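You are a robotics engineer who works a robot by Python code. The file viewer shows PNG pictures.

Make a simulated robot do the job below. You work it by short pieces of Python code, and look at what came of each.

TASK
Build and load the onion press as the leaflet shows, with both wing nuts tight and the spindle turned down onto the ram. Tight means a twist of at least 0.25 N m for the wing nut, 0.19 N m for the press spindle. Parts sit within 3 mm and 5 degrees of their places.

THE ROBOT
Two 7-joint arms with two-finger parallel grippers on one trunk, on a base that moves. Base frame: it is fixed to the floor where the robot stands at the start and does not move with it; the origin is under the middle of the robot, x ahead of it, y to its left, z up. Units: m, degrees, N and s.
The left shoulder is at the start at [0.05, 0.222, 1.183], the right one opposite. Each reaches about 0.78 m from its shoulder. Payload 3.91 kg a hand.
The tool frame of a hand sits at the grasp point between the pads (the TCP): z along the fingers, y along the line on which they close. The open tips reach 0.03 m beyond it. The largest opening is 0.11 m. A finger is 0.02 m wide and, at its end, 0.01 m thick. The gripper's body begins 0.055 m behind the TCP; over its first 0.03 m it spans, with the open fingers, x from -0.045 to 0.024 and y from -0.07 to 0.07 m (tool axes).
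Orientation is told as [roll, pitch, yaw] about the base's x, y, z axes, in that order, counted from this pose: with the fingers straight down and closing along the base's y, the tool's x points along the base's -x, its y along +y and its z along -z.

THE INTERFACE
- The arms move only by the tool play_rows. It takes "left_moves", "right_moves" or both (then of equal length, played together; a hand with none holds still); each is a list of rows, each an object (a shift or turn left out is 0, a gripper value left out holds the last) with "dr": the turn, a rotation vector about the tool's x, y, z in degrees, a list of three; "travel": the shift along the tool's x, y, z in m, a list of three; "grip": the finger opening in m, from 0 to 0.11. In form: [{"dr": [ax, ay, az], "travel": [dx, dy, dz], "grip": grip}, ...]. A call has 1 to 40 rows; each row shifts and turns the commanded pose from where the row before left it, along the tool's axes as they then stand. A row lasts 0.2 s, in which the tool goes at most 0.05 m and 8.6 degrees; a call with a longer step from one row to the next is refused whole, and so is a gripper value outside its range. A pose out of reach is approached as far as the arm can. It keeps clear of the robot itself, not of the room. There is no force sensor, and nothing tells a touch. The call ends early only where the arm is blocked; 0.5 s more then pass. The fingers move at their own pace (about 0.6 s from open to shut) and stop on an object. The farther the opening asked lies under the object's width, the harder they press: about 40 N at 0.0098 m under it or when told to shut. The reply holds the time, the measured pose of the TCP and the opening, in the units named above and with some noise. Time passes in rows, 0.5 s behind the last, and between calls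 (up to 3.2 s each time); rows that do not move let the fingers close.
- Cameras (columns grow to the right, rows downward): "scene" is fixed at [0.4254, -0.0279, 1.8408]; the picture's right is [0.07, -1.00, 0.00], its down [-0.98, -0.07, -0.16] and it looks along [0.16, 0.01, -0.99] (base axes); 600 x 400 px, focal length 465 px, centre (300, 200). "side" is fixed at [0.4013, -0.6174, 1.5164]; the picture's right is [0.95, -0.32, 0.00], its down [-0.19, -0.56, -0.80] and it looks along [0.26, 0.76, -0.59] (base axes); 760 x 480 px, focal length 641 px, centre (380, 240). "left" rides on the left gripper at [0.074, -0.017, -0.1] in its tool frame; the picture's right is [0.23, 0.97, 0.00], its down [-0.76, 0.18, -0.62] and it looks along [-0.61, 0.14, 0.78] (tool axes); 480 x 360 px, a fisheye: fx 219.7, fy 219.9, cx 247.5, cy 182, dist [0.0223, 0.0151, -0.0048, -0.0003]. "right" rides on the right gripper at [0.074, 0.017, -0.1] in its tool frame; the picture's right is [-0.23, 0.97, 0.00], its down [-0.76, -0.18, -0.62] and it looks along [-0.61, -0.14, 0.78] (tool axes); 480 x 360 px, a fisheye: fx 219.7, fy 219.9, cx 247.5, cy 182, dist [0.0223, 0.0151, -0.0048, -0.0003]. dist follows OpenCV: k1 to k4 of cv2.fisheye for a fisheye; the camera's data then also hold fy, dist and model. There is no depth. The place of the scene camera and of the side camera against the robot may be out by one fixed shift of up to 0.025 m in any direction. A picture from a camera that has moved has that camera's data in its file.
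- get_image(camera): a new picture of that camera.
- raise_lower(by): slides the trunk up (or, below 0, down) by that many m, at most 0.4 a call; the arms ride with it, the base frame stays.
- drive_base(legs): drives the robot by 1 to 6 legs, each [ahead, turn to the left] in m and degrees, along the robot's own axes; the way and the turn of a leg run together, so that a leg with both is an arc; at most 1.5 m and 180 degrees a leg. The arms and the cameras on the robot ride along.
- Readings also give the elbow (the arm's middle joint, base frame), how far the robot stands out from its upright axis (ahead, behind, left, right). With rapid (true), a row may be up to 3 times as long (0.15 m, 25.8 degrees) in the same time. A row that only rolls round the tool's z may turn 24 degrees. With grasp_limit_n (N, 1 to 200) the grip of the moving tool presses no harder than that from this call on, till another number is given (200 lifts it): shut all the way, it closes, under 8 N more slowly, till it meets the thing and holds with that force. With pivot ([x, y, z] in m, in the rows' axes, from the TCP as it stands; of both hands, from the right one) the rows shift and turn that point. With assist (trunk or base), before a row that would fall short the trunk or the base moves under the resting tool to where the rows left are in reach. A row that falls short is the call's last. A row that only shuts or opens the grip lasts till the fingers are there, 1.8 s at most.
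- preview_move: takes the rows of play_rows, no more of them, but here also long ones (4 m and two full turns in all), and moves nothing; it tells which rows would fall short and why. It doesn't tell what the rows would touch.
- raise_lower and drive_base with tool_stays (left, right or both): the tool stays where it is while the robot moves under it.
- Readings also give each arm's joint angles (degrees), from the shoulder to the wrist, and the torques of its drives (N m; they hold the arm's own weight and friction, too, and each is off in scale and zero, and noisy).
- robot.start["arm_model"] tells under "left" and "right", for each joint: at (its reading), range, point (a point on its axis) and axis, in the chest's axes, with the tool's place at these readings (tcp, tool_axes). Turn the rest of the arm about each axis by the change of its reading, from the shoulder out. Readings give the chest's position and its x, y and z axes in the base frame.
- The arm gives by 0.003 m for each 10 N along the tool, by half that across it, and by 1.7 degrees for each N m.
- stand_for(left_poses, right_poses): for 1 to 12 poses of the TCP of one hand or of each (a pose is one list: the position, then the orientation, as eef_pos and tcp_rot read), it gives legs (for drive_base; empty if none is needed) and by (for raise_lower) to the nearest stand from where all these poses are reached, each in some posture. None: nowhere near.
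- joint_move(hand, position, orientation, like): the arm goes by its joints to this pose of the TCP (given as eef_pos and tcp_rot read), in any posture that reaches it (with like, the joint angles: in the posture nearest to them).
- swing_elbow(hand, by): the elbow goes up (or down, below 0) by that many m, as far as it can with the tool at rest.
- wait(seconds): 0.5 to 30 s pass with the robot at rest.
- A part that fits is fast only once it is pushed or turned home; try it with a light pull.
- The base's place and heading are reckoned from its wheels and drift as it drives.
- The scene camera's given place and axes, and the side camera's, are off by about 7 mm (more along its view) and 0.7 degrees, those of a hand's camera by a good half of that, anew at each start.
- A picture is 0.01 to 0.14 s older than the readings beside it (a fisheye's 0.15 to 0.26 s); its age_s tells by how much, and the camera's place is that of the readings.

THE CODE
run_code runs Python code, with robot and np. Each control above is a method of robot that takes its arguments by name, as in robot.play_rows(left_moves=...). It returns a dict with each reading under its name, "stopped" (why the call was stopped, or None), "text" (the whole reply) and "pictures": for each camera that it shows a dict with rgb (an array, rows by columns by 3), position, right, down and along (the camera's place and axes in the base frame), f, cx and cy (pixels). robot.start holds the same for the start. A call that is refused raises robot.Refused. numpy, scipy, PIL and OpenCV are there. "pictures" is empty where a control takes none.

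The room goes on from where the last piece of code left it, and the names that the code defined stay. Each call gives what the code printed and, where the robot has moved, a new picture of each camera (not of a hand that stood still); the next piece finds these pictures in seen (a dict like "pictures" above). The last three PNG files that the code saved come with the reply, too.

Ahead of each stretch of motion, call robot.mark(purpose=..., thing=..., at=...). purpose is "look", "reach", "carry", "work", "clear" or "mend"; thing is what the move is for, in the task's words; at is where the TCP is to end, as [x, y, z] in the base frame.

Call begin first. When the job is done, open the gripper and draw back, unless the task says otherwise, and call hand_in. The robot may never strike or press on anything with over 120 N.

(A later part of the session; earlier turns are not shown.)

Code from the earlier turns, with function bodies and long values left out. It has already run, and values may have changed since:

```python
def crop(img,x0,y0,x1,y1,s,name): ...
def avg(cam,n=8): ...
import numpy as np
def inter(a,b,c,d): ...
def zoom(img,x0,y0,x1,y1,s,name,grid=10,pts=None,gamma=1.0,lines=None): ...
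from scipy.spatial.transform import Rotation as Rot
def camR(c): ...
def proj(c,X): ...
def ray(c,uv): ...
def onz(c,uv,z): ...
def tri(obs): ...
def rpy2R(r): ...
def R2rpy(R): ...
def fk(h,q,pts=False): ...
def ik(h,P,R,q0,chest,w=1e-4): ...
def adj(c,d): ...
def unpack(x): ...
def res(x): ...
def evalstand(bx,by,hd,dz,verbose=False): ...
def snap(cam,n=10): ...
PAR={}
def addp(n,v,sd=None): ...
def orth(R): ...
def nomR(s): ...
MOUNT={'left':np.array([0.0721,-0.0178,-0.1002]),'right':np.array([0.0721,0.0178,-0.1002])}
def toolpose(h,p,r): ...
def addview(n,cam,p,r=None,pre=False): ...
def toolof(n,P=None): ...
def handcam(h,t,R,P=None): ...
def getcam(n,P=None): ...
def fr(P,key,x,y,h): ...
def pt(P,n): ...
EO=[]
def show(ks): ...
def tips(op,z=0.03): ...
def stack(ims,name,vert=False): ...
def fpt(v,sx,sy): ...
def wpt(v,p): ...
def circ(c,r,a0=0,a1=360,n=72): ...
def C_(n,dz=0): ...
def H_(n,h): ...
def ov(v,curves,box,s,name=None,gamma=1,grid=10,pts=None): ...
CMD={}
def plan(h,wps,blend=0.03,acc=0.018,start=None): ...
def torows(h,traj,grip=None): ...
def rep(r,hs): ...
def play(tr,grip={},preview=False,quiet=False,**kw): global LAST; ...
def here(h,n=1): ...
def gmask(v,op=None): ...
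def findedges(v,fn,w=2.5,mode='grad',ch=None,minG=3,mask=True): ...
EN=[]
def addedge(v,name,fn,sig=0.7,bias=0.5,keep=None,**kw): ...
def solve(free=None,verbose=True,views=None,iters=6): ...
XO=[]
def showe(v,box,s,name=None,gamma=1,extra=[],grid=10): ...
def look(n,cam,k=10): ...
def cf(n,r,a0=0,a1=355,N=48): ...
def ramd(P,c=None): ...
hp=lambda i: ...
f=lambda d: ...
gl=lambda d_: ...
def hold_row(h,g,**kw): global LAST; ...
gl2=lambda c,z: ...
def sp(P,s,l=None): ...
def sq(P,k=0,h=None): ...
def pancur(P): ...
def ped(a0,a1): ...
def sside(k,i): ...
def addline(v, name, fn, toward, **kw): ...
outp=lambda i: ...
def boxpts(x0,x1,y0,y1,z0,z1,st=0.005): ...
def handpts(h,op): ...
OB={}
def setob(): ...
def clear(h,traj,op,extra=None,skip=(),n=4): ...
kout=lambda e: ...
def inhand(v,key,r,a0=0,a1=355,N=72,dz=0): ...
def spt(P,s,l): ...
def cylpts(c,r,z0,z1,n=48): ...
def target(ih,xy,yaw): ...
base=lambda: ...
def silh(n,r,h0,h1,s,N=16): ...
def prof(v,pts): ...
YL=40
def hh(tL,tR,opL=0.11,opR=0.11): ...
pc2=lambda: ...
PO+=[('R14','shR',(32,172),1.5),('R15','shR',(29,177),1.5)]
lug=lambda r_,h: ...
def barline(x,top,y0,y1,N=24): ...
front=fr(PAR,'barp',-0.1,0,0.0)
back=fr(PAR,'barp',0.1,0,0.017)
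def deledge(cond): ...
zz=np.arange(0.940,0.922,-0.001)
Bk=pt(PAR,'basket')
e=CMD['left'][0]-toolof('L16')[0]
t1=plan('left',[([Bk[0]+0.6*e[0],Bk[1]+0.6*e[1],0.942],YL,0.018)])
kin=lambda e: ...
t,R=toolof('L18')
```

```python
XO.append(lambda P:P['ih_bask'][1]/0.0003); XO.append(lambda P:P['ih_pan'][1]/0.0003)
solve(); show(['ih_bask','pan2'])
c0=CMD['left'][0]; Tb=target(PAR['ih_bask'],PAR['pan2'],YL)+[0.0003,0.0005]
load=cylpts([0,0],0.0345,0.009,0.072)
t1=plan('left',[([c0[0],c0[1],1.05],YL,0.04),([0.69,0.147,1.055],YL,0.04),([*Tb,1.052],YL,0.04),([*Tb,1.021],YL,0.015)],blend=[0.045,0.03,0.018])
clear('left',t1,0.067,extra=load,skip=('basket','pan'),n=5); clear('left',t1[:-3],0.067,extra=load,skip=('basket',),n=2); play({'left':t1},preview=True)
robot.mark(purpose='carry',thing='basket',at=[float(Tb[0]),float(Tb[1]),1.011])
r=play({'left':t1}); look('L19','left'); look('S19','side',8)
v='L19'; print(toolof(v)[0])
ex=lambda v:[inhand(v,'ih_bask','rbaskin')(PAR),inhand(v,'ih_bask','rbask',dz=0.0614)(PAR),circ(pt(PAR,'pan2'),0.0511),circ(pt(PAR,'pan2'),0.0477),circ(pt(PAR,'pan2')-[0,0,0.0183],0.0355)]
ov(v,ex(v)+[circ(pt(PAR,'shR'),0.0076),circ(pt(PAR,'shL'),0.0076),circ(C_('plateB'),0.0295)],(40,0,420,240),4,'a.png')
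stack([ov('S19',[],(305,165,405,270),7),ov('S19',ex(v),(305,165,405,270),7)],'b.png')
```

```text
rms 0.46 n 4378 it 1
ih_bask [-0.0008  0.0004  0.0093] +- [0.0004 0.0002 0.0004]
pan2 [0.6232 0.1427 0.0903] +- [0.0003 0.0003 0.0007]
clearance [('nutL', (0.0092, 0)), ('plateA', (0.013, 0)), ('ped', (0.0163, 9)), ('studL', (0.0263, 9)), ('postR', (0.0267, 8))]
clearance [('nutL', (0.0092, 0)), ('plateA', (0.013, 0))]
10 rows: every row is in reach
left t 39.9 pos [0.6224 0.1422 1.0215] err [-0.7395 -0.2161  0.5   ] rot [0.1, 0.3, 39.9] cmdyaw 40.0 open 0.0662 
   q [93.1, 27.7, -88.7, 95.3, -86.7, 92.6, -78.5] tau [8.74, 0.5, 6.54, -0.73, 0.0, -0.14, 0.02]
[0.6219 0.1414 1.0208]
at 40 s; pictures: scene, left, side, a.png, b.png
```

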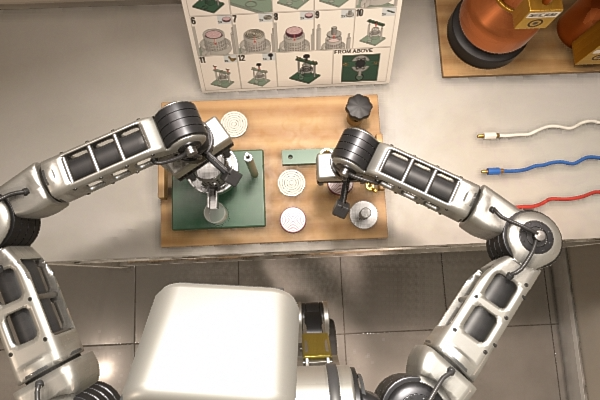

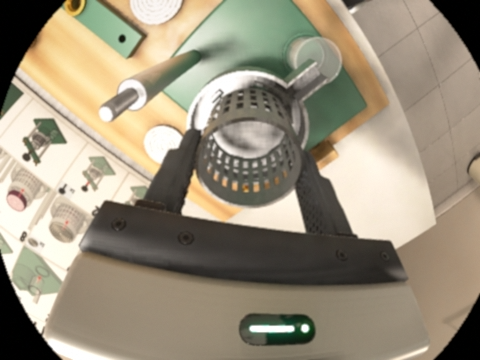

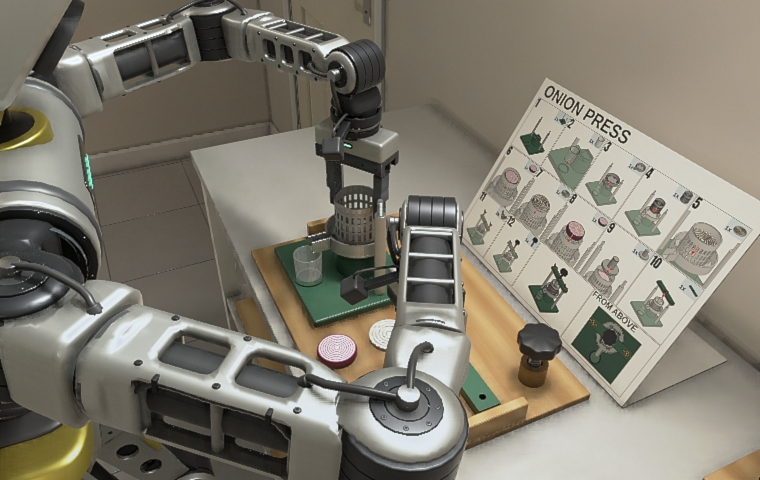

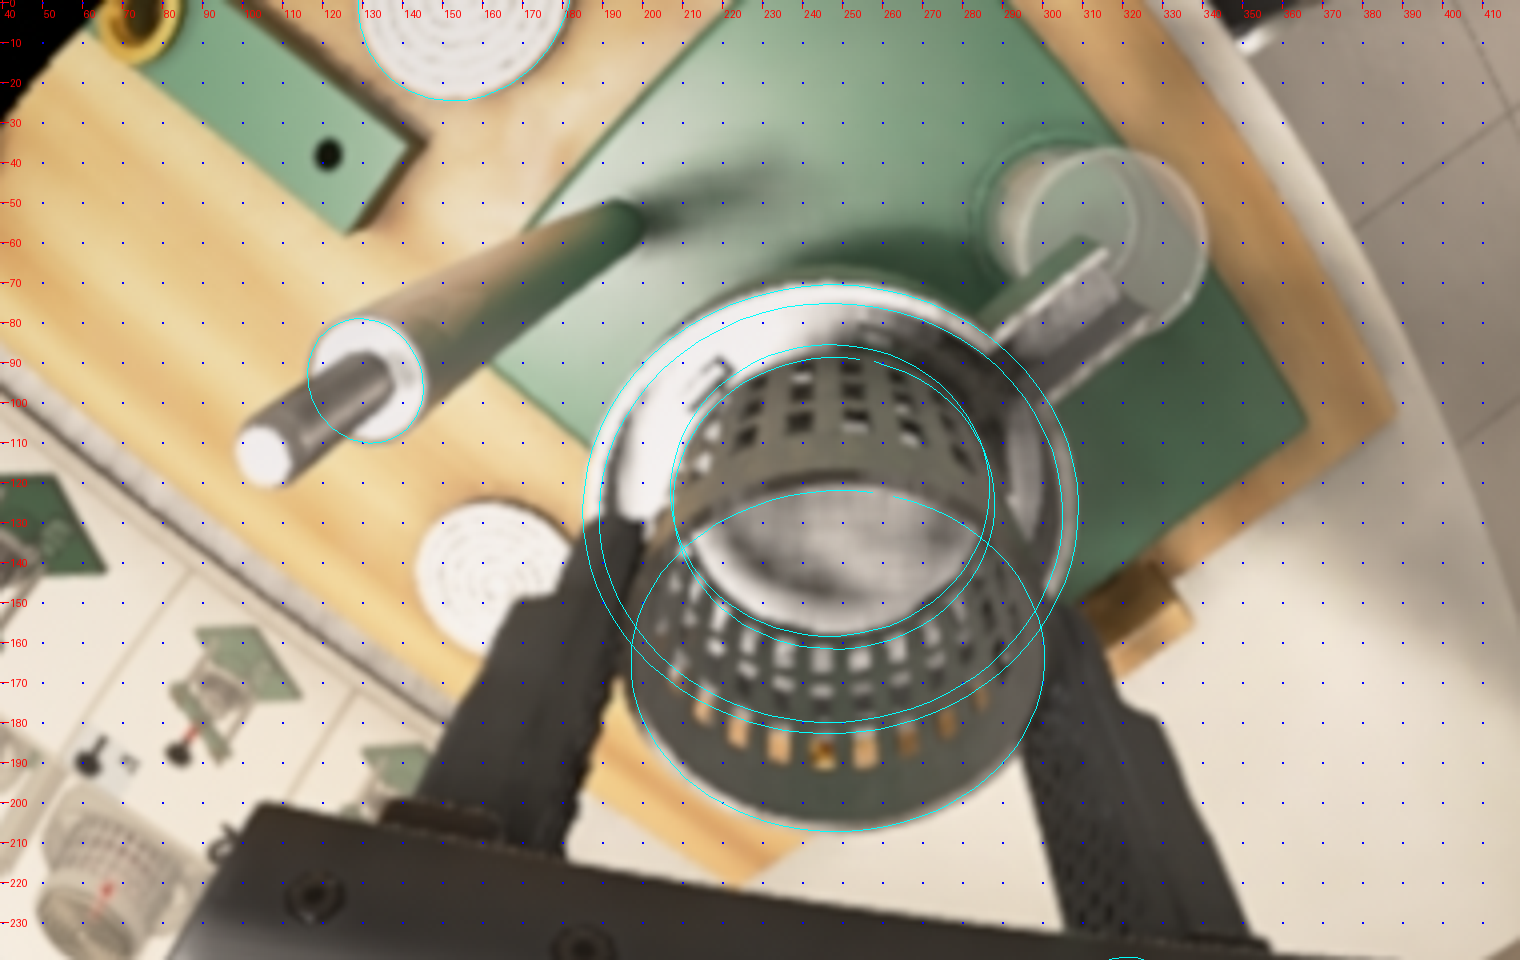

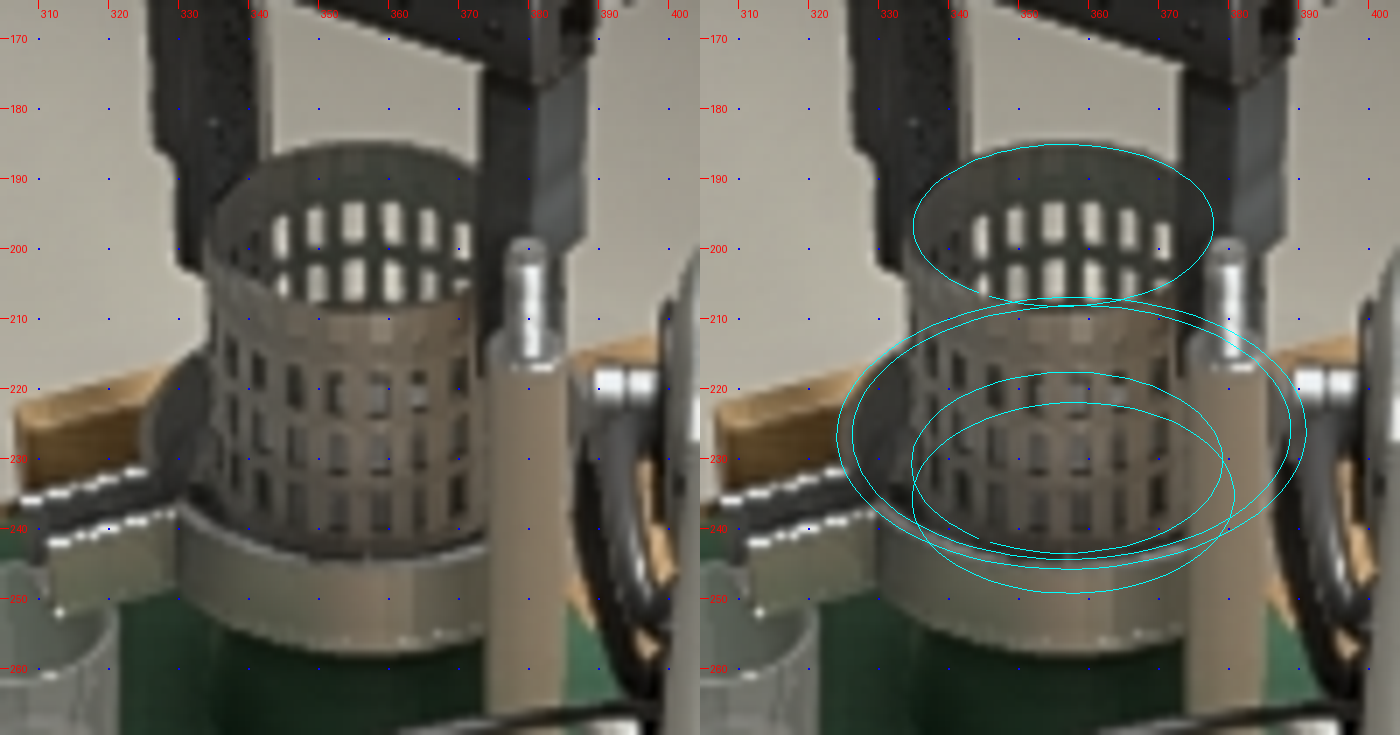

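```python
def std_edges(v,names,w=3):
    for n in names:
        if n[:5]=='plate': addedge(v,n,cf(n,'rplate'),mode='down',ch=[0,0,1],w=w,minG=8)
        elif n[:5]=='onion': addedge(v,n,cf(n,'ronion'),mode='down',ch=[0,1,0],w=w,minG=8)
        elif n[:4]=='hole': addedge(v,n,cf(n,'rhole',N=16),mode='up',ch=[0,1,0],w=2.5,minG=4,bias=0.3)
        elif n=='bush': addedge(v,n,cf('bush','rbush'),mode='down',ch=[1,0,0],w=w,minG=6)
        elif n[:2]=='sh': addedge(v,n,cf(n,'rpost',N=30),mode='down',ch=[0,0,1],w=2.5,minG=12)
        elif n[:4]=='stud': addedge(v,n,cf(n,'rstud',N=20),mode='down',ch=[0,0,1],w=2.5,minG=12)
        elif n[:4]=='post':
            for s_ in(1,-1): addedge(v,n+str(s_),silh('sh'+n[-1],'rpost',0.03,0.145,s_),w=2.5,minG=6,bias=0.2,sig=0.9)
        elif n=='ramd': addedge(v,'ramd',ramd,mode='down',ch=[0,0,1],w=w,minG=8)
v='L19'; std_edges(v,['plateA','plateB','holeL','shR','studR','postR'])
addedge(v,'pan2',cf('pan2','rpan',N=96),mode='down',ch=[0,0,1],w=2.5,minG=8,keep=lambda e:((e[:,1]<126)&(e[:,0]<284))|((e[:,0]>300)&(e[:,1]>105)&(e[:,1]<146)))
addedge(v,'baskin',inhand(v,'ih_bask','rbaskin'),mode='down',w=2.5,minG=8,keep=lambda e:(e[:,1]<132))
addedge('S19','basktop',inhand(v,'ih_bask','rbask'),mode='up',w=1.5,minG=8,keep=lambda e:(e[:,1]<190)&(e[:,0]>344)&(e[:,0]<372))
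solve(); show(['press','pan2','ih_bask','hsh','hstud','rstud','cam_left','v_L19'])
t,R=toolof(v); bb=t+R@(PAR['ih_bask']+[0,0,0.0614]); print(t,R2rpy(R),'basket bottom',bb,'pan',pt(PAR,'pan2'))
showe(v,(90,0,330,220),6,'a.png')
```

```text
rms 0.45 n 4586 it 2
press [0.624  0.1431 0.1161] +- [0.0002 0.0002 0.0015]
pan2 [0.6231 0.1425 0.0903] +- [0.0002 0.0002 0.0007]
ih_bask [-0.0007  0.0004  0.0093] +- [0.0004 0.0002 0.0004]
hsh [0.1589] +- [0.0007]
hstud [0.1826] +- [0.0007]
rstud [0.0031] +- [0.0002]
cam_left [-0.0007 -0.0029 -0.0011 -0.004   0.0062  0.0054] +- [0.0002 0.0003 0.0004 0.001  0.001  0.0009]
v_L19 [ 0.0002  0.0001  0.0004  0.0012 -0.0009  0.    ] +- [0.0002 0.0002 0.0003 0.0009 0.001  0.001 ]
[0.6221 0.1415 1.0212] [ 0.1719  0.2502 39.8636] basket bottom [0.622  0.1422 0.9505] pan [0.6231 0.1425 0.958 ]
at 40 s; pictures: a.png
```

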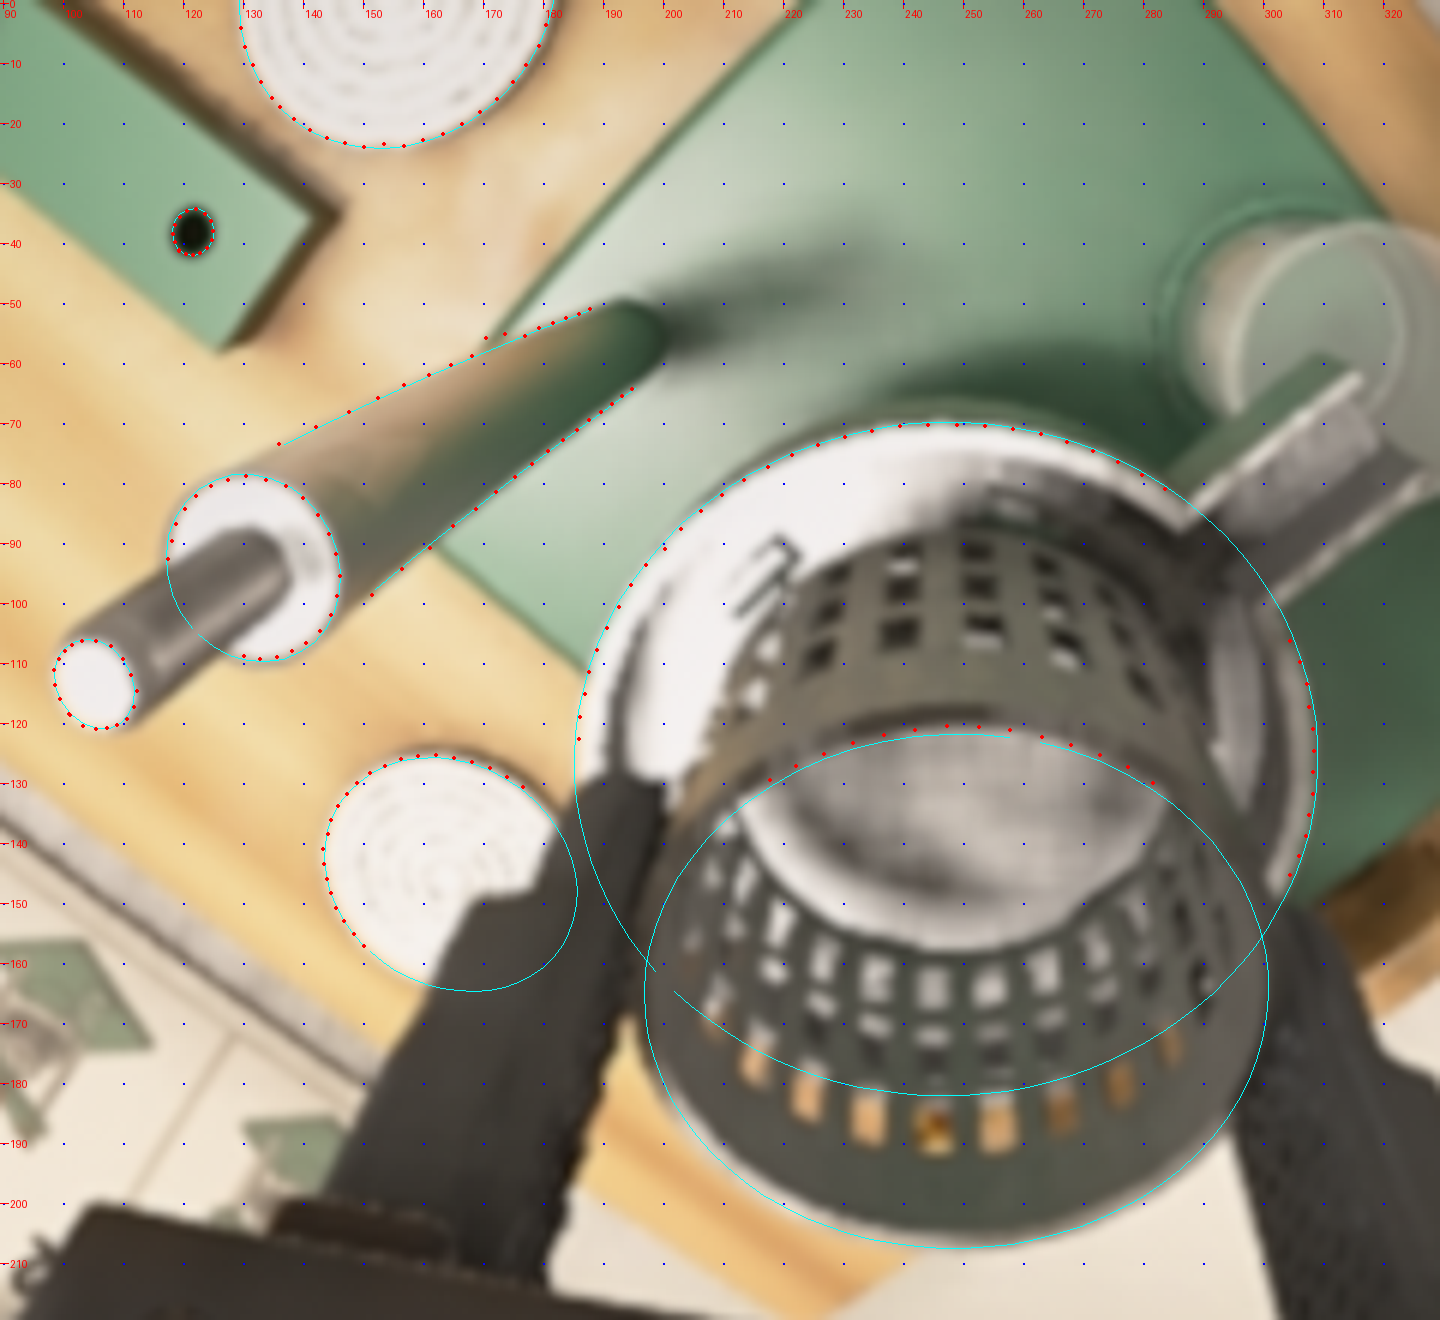

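```python
deledge(lambda v,n:(v,n) in(('L19','baskin'),('S19','basktop')))
addp('ih_b2',PAR['ih_bask'],[0.002,0.0004,0.001]); addp('tilt_b2',0,0.02)
def ihb(v,r,dz,a0=0,a1=355):
    def f(P,c=None):
        t,R=toolof(v,P); q=circ([0,0,dz],P[r][0],a0,a1,72)@Rot.from_rotvec([0,P['tilt_b2'][0],0]).as_matrix().T
        return t+(q+P['ih_b2'])@R.T
    return f
v='L19'
addedge(v,'bi',ihb(v,'rbaskin',0),mode='down',w=2.5,minG=8,keep=lambda e:(e[:,1]<132),bias=0.3)
addedge(v,'bi2',ihb(v,'rbaskin',0),mode='up',w=2.5,minG=5,keep=lambda e:(e[:,1]>195)&(e[:,0]>245),bias=0.3)
addedge(v,'bb',ihb(v,'rbaskin',0.0614),mode='down',w=2.5,minG=8,keep=lambda e:(e[:,1]>138),bias=0.3)
addedge(v,'bo',ihb(v,'rbask',0.0614),mode='up',w=2.5,minG=8,keep=lambda e:(e[:,1]<115)&(e[:,0]<243),bias=0.3)
addedge('S19','basktop',ihb(v,'rbask',0),mode='up',w=1.5,minG=8,keep=lambda e:(e[:,1]<190)&(e[:,0]>344)&(e[:,0]<372),bias=0.2)
solve(); show(['ih_bask','ih_b2','tilt_b2','rbaskin','rbask','pan2'])
t,R=toolof(v); bb=ihb(v,'rbask',0.0614,0,355)(PAR).mean(0); print('bottom',bb,'top',ihb(v,'rbask',0)(PAR).mean(0),'pan',pt(PAR,'pan2'))
showe(v,(180,60,320,215),7,'a.png')
```

```text
rms 0.45 n 4638 it 4
ih_bask [-0.0008  0.0004  0.0094] +- [0.0004 0.0002 0.0004]
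ih_b2 [0.0002 0.0002 0.0087] +- [0.0004 0.0002 0.0006]
tilt_b2 [0.0111] +- [0.0053]
rbaskin [0.0319] +- [0.0002]
rbask [0.0335] +- [0.0003]
pan2 [0.6231 0.1425 0.0903] +- [0.0002 0.0002 0.0007]
bottom [0.621 0.141 0.951] top [0.6218 0.1415 1.0124] pan [0.6231 0.1425 0.958 ]
at 40 s; pictures: a.png
```

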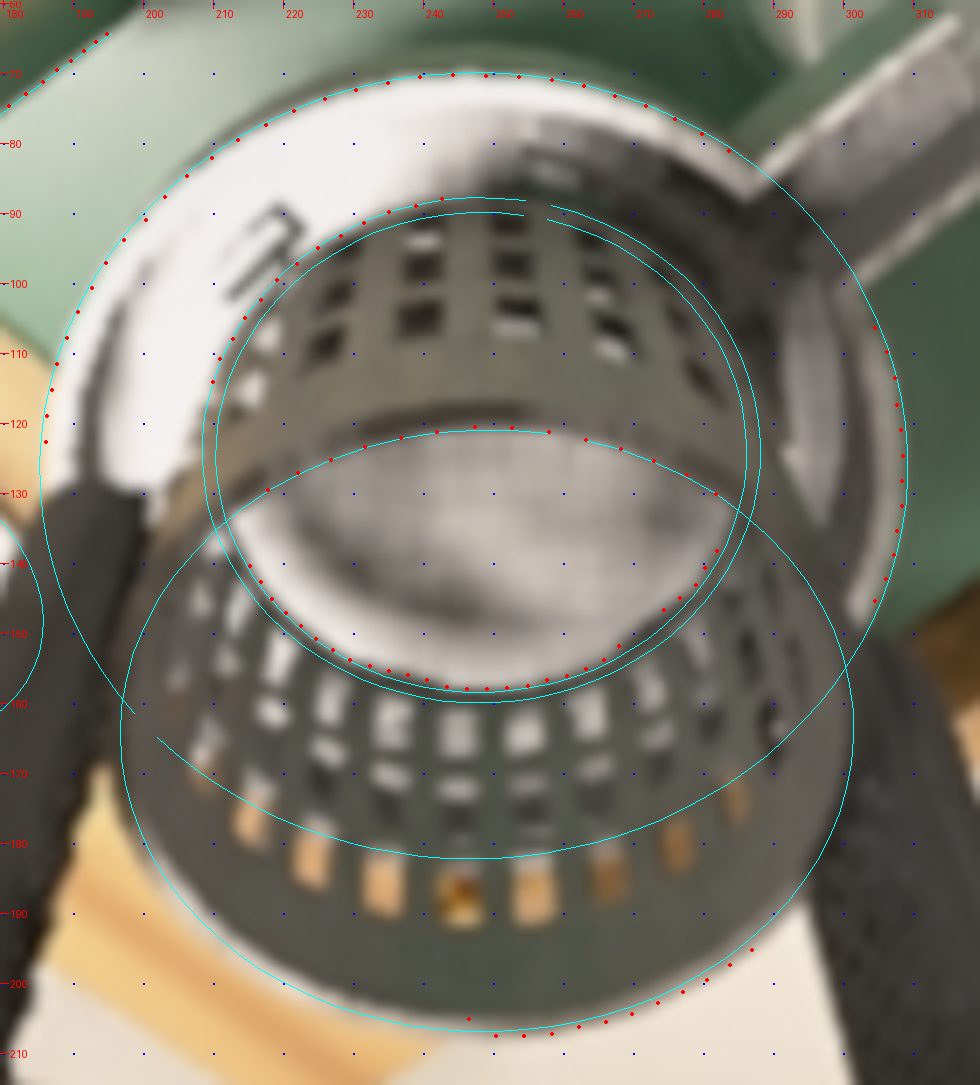

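```python
deledge(lambda v,n:(v=='L19' and n in('bi','bi2','bb','bo')) or v=='S19')
c0=CMD['left'][0]; Tb2=c0[:2]+[0.0014,0.0008]
t1=plan('left',[([*Tb2,1.018],YL,0.005),([*Tb2,1.0102],YL,0.004)],blend=0.001)
r=play({'left':t1}); look('L20','left'); look('S20','side',8); print(toolof('L20')[0])
v='L20'; stack([ov(v,[],(180,60,320,215),6),ov('S20',[circ([*PAR['pan2'][:2],1.001],0.0343)],(305,165,405,270),7)],'a.png')
```

```text
left t 40.9 pos [0.6246 0.1431 1.0111] err [ 0.0605 -0.1161  0.9   ] rot [0.0, 0.3, 39.9] cmdyaw 40.0 open 0.0662 
   q [92.0, 27.7, -89.3, 94.9, -87.8, 91.5, -78.9] tau [8.69, -0.41, 6.62, -1.23, -0.05, -0.11, 0.09]
[0.624  0.1429 1.0107]
at 41 s; pictures: scene, left, side, a.png
```

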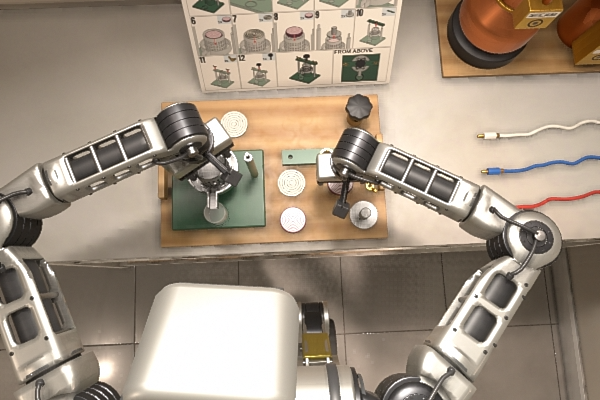

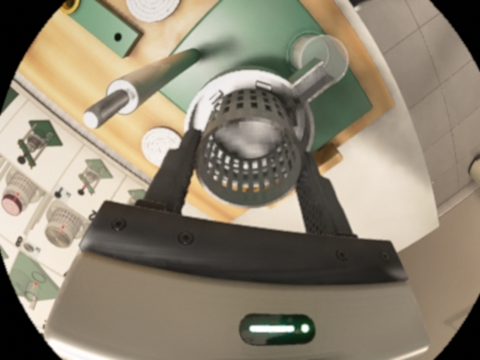

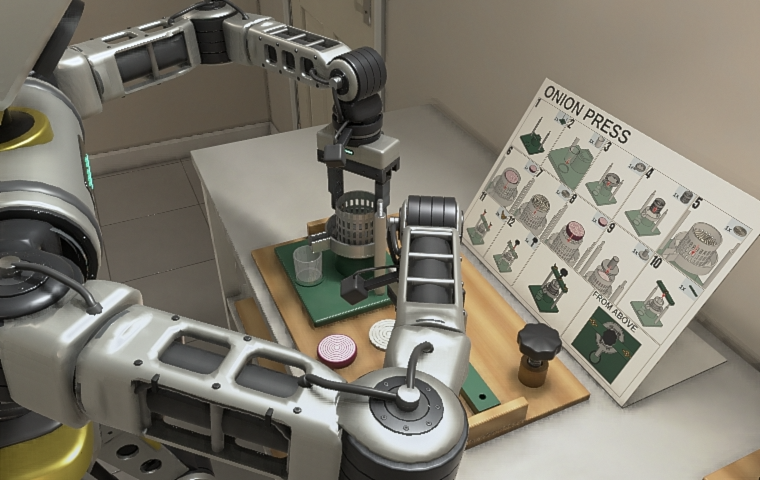

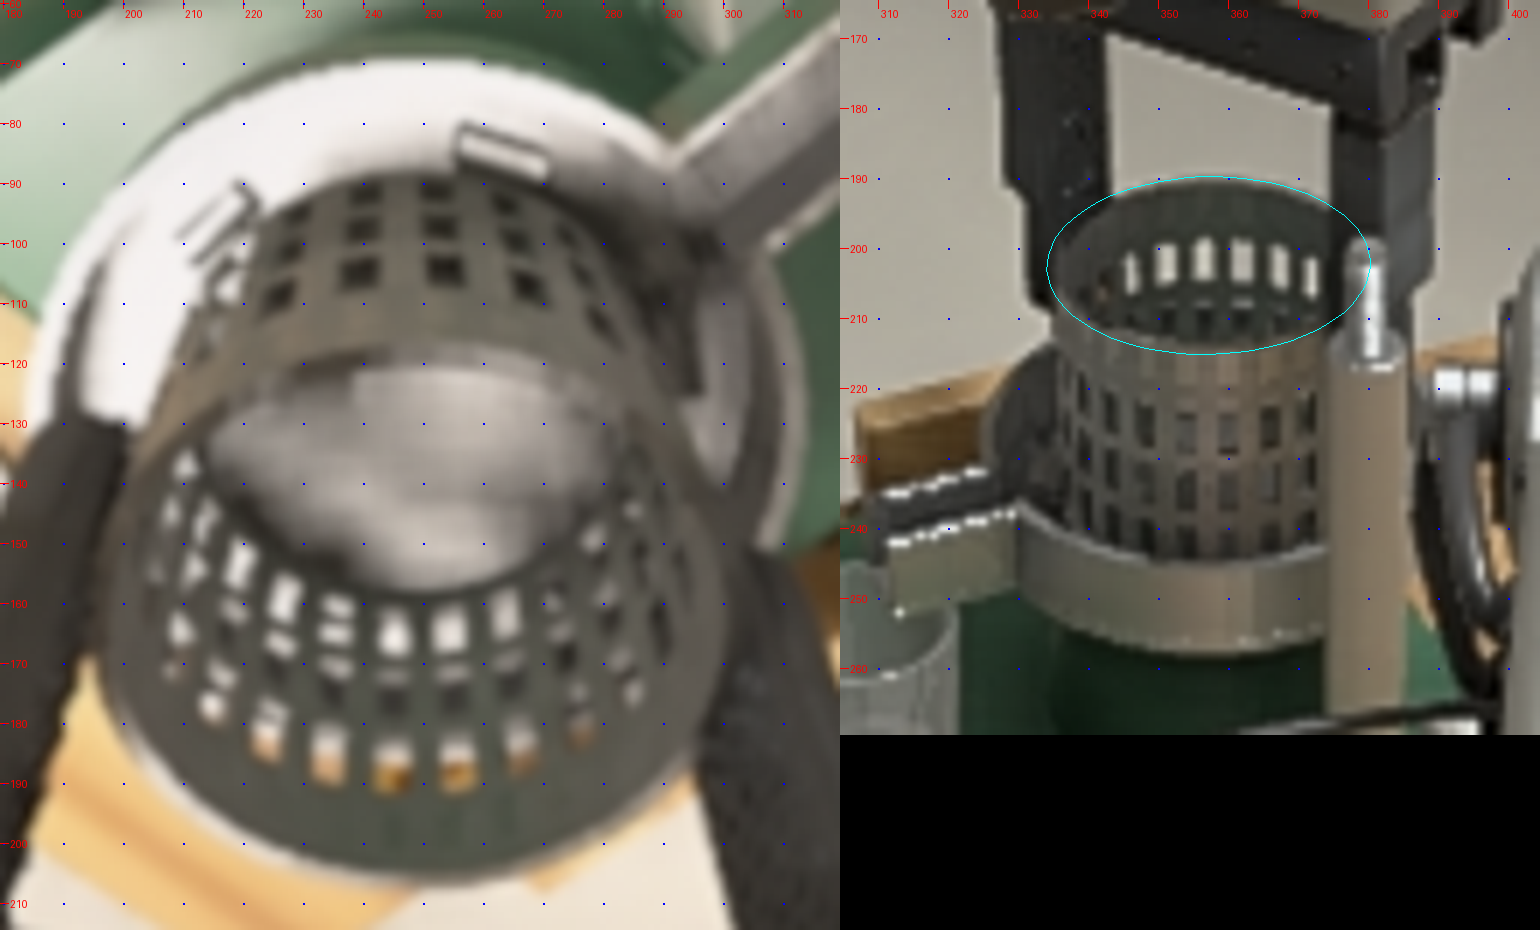

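```python
def handpts(h,op):
    o=op/2; q=[boxpts(-.01,.01,o,o+.0105,0.005,0.03,0.004),boxpts(-.01,.01,o,o+.018,-0.055,0.008),boxpts(-.014,.014,o,o+.02,-0.07,-0.05)]
    q+=[k*[1,-1,1] for k in q]
    q+=[boxpts(-.025,.025,-.056,.056,-.11,-.054,0.008),boxpts(-.046,-.024,-.035,.035,-.11,-.055,0.008),cylpts([0,0],0.043,-0.2,-0.105),boxpts(-.019,.019,-.019,.019,-.019,.019,0.008)+MOUNT[h]+[0.008,0,-0.008]]
    return np.vstack(q)
r=play({'left':plan('left',[([*Tb2,1.0087],YL,0.003)])}); zc=r['left_eef_pos'][2]; look('L21','left',4); print(toolof('L21')[0])
robot.mark(purpose='clear',thing='basket',at=[float(Tb2[0]),float(Tb2[1]),1.05])
r=hold_row('left',0.082); look('L22','left',8)
OB['basket']=(np.r_[PAR['pan2'][:2],1.002],0.0345)
Pa=pt(PAR,'plateA')
t1=plan('left',[([*Tb2,1.05],YL,0.035),([Pa[0]+0.004,Pa[1],1.05],YL,0.047),([Pa[0],Pa[1],0.93],YL,0.035)],blend=[0.018,0.04])
clear('left',t1,0.082,n=6); clear('left',np.vstack([t1,np.r_[Pa[:2],0.9012,0,0,YL]]),0.082,n=8)
robot.mark(purpose='reach',thing='grooved plate',at=[float(Pa[0]),float(Pa[1]),0.901])
r=play({'left':t1}); look('L23','left'); look('S23','side',8); look('C23','scene',8)
addp('bask2',[*PAR['pan2'][:2],1.0012-PAR['zt'][0]],0.003)
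b2=lambda:[circ(pt(PAR,'bask2'),0.0343),circ(pt(PAR,'bask2'),0.0312)]
stack([ov('C23',b2(),(180,135,245,200),10,gamma=2),ov('S23',b2(),(315,175,400,265),8)],'a.png')
ov('L23',[circ(C_('plateA'),0.0295),circ(C_('nutL'),0.004)],(100,30,420,240),4,'b.png')
```

```text
left t 41.4 pos [0.6244 0.143  1.0109] err [-0.1395 -0.2161  2.2   ] rot [0.0, 0.1, 39.9] cmdyaw 40.0 open 0.0662 
   q [92.0, 27.7, -89.3, 95.0, -88.0, 91.4, -78.8] tau [7.55, -0.07, 5.62, -0.86, -0.13, -0.38, 0.08]
[0.6241 0.1427 1.0106]
left t 42.0 pos [0.6242 0.1428 1.0084] err [-0.3395 -0.4161 -0.3   ] rot [0.0, 0.0, 39.9] cmdyaw 40.0 open 0.0825 
   q [91.8, 27.8, -89.5, 95.2, -88.3, 91.2, -78.7] tau [8.59, -0.59, 6.7, -1.12, 0.14, 0.01, 0.02]
clearance [('basket', (0.0054, 1)), ('studL', (0.0225, 0)), ('studR', (0.023, 0)), ('pan', (0.0232, 8)), ('postL', (0.0234, 2)), ('postR', (0.0254, 8))]
clearance [('basket', (0.0054, 1)), ('plateA', (0.0107, 9)), ('pan', (0.0119, 9)), ('studL', (0.0225, 0)), ('studR', (0.023, 0)), ('postL', (0.0234, 2)), ('postR', (0.0254, 8)), ('ped', (0.0332, 9))]
left t 44.3 pos [0.7423 0.1188 0.9293] err [-0.3154 -2.4006 -0.7   ] rot [0.0, 0.1, 39.9] cmdyaw 40.0 open 0.0825 
   q [84.1, 6.1, -92.4, 49.9, -92.5, 83.9, -102.1] tau [10.57, 0.37, 5.41, 0.09, -0.02, -0.12, 0.07]
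at 44 s; pictures: scene, left, side, a.png, b.png
```

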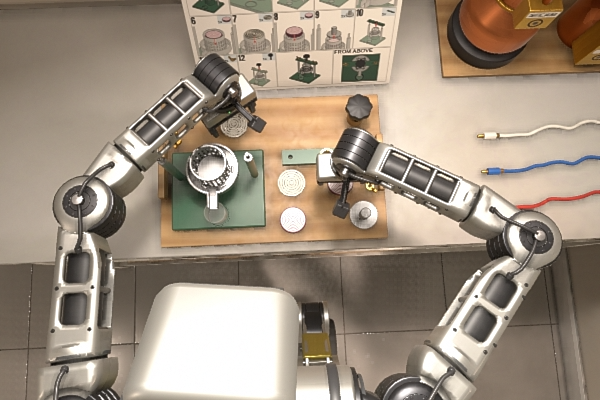

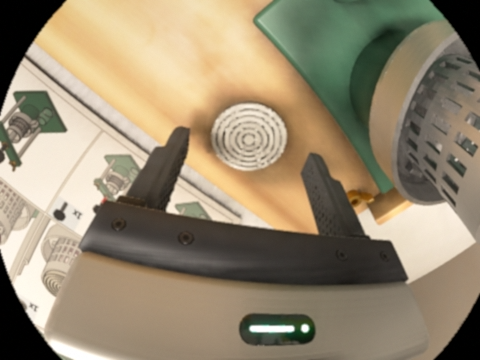

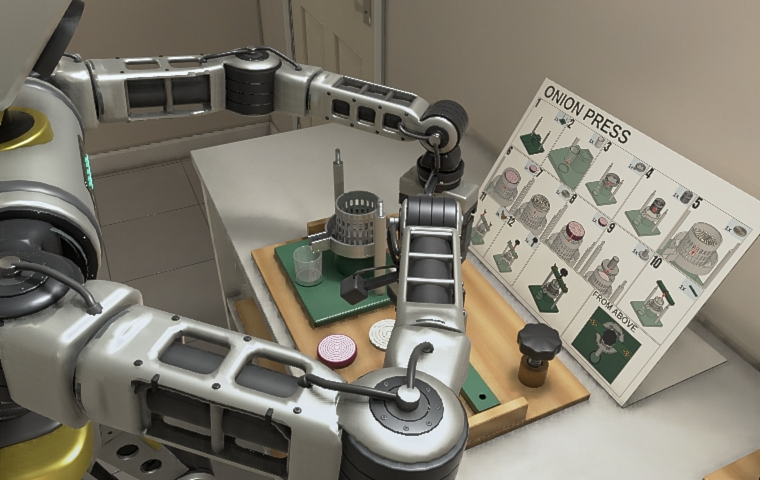

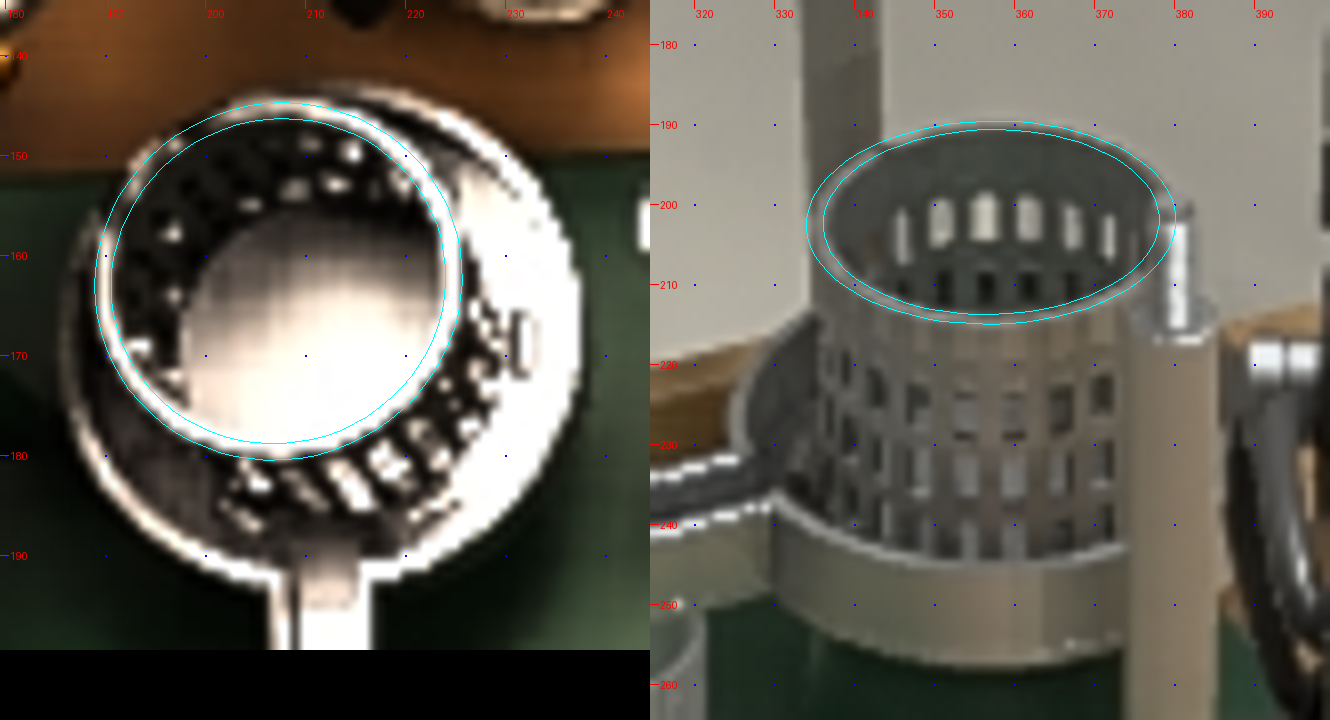

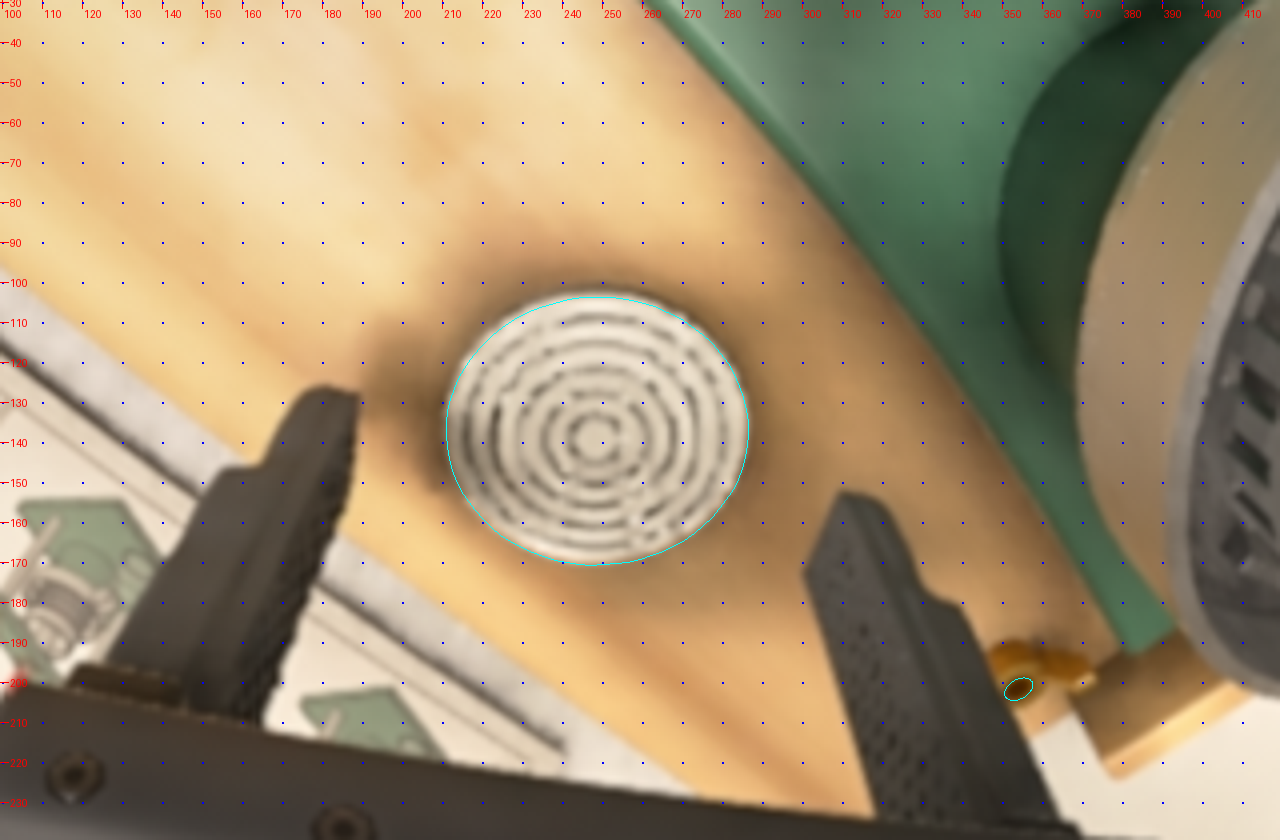

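```python
std_edges('L23',['plateA']); PO.append(('L23','nutL',(353.7,201.5),0.7))
addp('rbmid',0.0328,0.001)
addedge('C23','b2',cf('bask2','rbmid',N=72),mode='bright',w=1.5,minG=15,bias=0.1,keep=lambda e:~((e[:,0]>205)&(e[:,1]>165))|True)
addedge('S23','b2',cf('bask2','rbaskin',N=72),mode='up',w=1.5,minG=6,bias=0.3,keep=lambda e:(e[:,0]<374))
XO.append(lambda P:(P['bask2'][2]-P['basket'][2]-0.0688)/0.0005)
solve(); show(['bask2','pan2','plateA','hplate','zt','rbmid','rbaskin'])
t,R=toolof('L23'); print(t,CMD['left'][0])
def armclear(h,r,dz=0):
    q=np.array(r[h+'_joint angles']); _,_,PP=fk(h,q,True); Rc=np.array(r['chest axes']).T; c=np.array(r['chest position'])
    el,wr=c+Rc@PP[3],c+Rc@PP[5]; S=np.linspace(el,wr,40)+[0,0,dz]
    print('elbow',el,'wrist',wr,{k:np.linalg.norm(S-pt(PAR,k),axis=1).min().round(3) for k in('studL','studR')})
armclear('left',r); armclear('left',r,-0.028)
```

```text
rms 0.45 n 4732 it 3
bask2 [0.6245 0.1428 0.1333] +- [0.0003 0.0004 0.0007]
pan2 [0.6232 0.1425 0.0904] +- [0.0002 0.0002 0.0007]
plateA [0.7427 0.1211] +- [0.0002 0.0002]
hplate [0.0088] +- [0.0006]
zt [0.8676] +- [0.0008]
rbmid [0.0326] +- [0.0002]
rbaskin [0.0317] +- [0.0002]
[0.7417 0.1191 0.9294] [0.7426 0.1212 0.93  ]
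elbow [0.5047 0.2795 1.1519] wrist [0.7425 0.119  1.1204] {'studL': np.float64(0.088), 'studR': np.float64(0.13)}
elbow [0.5047 0.2795 1.1519] wrist [0.7425 0.119  1.1204] {'studL': np.float64(0.061), 'studR': np.float64(0.116)}
at 44 s; pictures: none, as the robot has not moved
```

```python
Pa=pt(PAR,'plateA'); e=CMD['left'][0]-toolof('L23')[0]
t1=plan('left',[([Pa[0]+0.7*e[0],Pa[1]+0.7*e[1],0.9027],YL,0.014)])
r=play({'left':t1}); look('L24','left',8); std_edges('L24',['plateA']); solve(); t,R=toolof('L24'); print('tool',t,'plate in tool',R.T@(pt(PAR,'plateA')-t))
ih=R.T@(pt(PAR,'plateA')-t)
if abs(ih[0])<0.002 and 0.0245<ih[2]<0.0275:
    r=hold_row('left',0.0525); look('L25','left')
    t,R=toolof('L25'); addp('ih_pA',ih*[1,0,1],[0.002,0.0004,0.0004]); addedge('L25','p',inhand('L25','ih_pA','rplate'),mode='down',ch=[0,0,1],w=3,minG=8); solve(); show(['ih_pA'])
    stack([showe('L24',(170,95,330,215),5),showe('L25',(170,95,330,215),5)],'a.png')
```

```text
left t 45.3 pos [0.743  0.1215 0.904 ] err [-0.3164 -1.1088  1.3   ] rot [0.0, 0.0, 39.9] cmdyaw 40.0 open 0.0825 
   q [81.5, 5.4, -93.3, 47.7, -93.5, 81.3, -103.3] tau [10.08, -0.99, 5.01, -0.54, -0.01, -0.11, -0.01]
rms 0.45 n 4780 it 2
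tool [0.7432 0.1217 0.9032] plate in tool [ 0.0009 -0.0001  0.0269]
left t 46.2 pos [0.743  0.1216 0.9039] err [-0.3164 -1.0088  1.2   ] rot [0.0, 0.0, 39.9] cmdyaw 40.0 open 0.0573 
   q [81.5, 5.4, -93.3, 47.7, -93.5, 81.3, -103.3] tau [10.57, -0.49, 5.46, -0.56, 0.06, -0.05, 0.06]
rms 0.45 n 4831 it 1
ih_pA [0.0001 0.0003 0.0268] +- [0.0003 0.0002 0.0004]
at 46 s; pictures: scene, left, side, a.png
```

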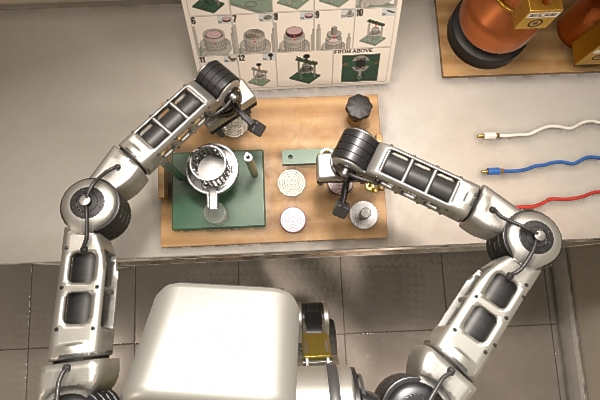

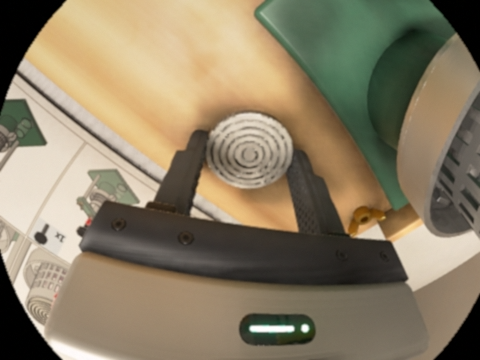

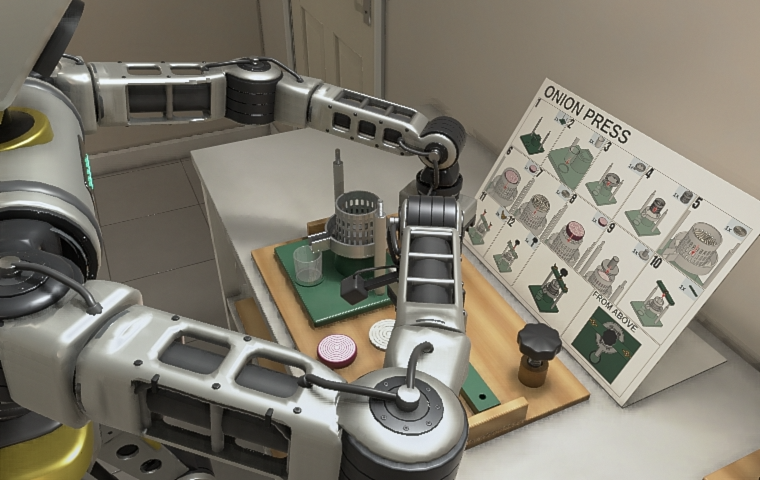

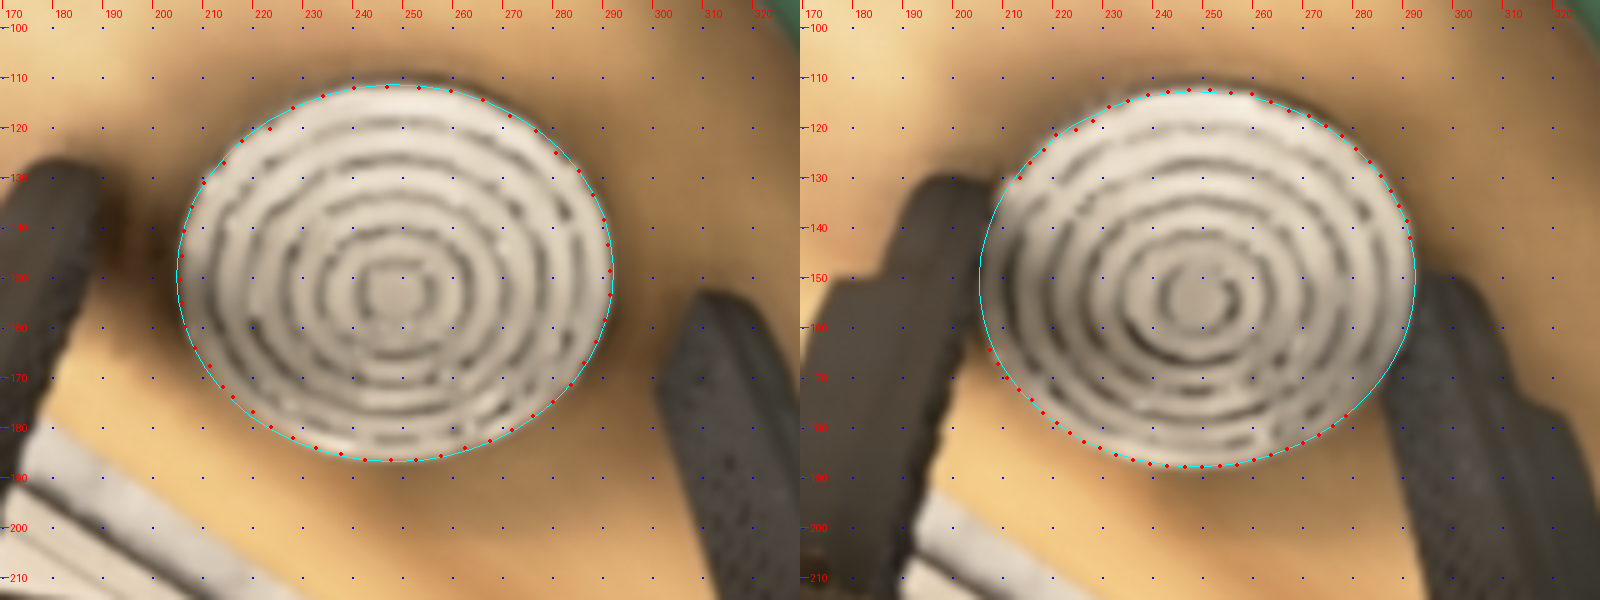

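```python
c0=CMD['left'][0]; Tq=target(PAR['ih_pA'],PAR['bask2'],YL)+[0.0006,0.0004]
load=cylpts([0,0],0.03,0.026,0.034); OB['basket']=(pt(PAR,'bask2'),0.0345)
t1=plan('left',[([c0[0]+0.002,c0[1],1.058],YL,0.035),([*Tq,1.058],YL,0.04),([*Tq,1.0385],YL,0.012)],blend=[0.04,0.015])
clear('left',t1,0.058,extra=load,skip=('plateA',),n=5)
robot.mark(purpose='carry',thing='grooved plate',at=[float(Tq[0]),float(Tq[1]),1.031])
r=play({'left':t1}); look('L26','left'); look('S26','side',8)
v='L26'; std_edges(v,['plateB','holeL','shR','studR','postR'])
addedge(v,'pan2',cf('pan2','rpan',N=96),mode='down',ch=[0,0,1],w=2.5,minG=8,keep=lambda e:((e[:,1]<118)&(e[:,0]<280)))
addp('ih_pA2',PAR['ih_pA'],[0.002,0.0004,0.0006]); addedge(v,'p',inhand(v,'ih_pA2','rplate'),mode='down',ch=[0,0,1],w=3,minG=8)
solve(); show(['ih_pA','ih_pA2','bask2']); t,R=toolof(v); print(t,R2rpy(R),'plate',t+R@PAR['ih_pA2'])
ex=[circ(pt(PAR,'bask2'),0.0343),circ(pt(PAR,'bask2'),0.0312)]
stack([showe(v,(180,60,320,205),6,extra=ex),ov(v,[],(180,60,320,205),6)],'a.png')
stack([ov('S26',[],(320,170,395,230),10),ov('S26',ex+[inhand(v,'ih_pA2','rplate')(PAR)],(320,170,395,230),10)],'b.png')
```

```text
clearance [('basket', (0.0038, 9)), ('pan', (0.0129, 0)), ('postR', (0.0259, 0)), ('postL', (0.0295, 9)), ('studR', (0.0299, 0))]
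left t 48.8 pos [0.6253 0.142  1.0379] err [-0.1249 -0.9867 -0.6   ] rot [0.0, 0.0, 39.9] cmdyaw 40.0 open 0.0573 
   q [94.4, 27.5, -88.1, 94.6, -85.7, 93.6, -78.8] tau [8.51, 0.49, 6.32, -0.65, -0.02, -0.14, 0.04]
rms 0.47 n 5017 it 2
ih_pA [0.0001 0.0003 0.0268] +- [0.0003 0.0002 0.0004]
ih_pA2 [0.0002 0.0001 0.0268] +- [0.0004 0.0002 0.0006]
bask2 [0.6245 0.1428 0.1332] +- [0.0003 0.0004 0.0007]
[0.6248 0.1418 1.0377] [ 0.0038 -0.0134 39.9116] plate [0.6246 0.1418 1.0109]
at 49 s; pictures: scene, left, side, a.png, b.png
```

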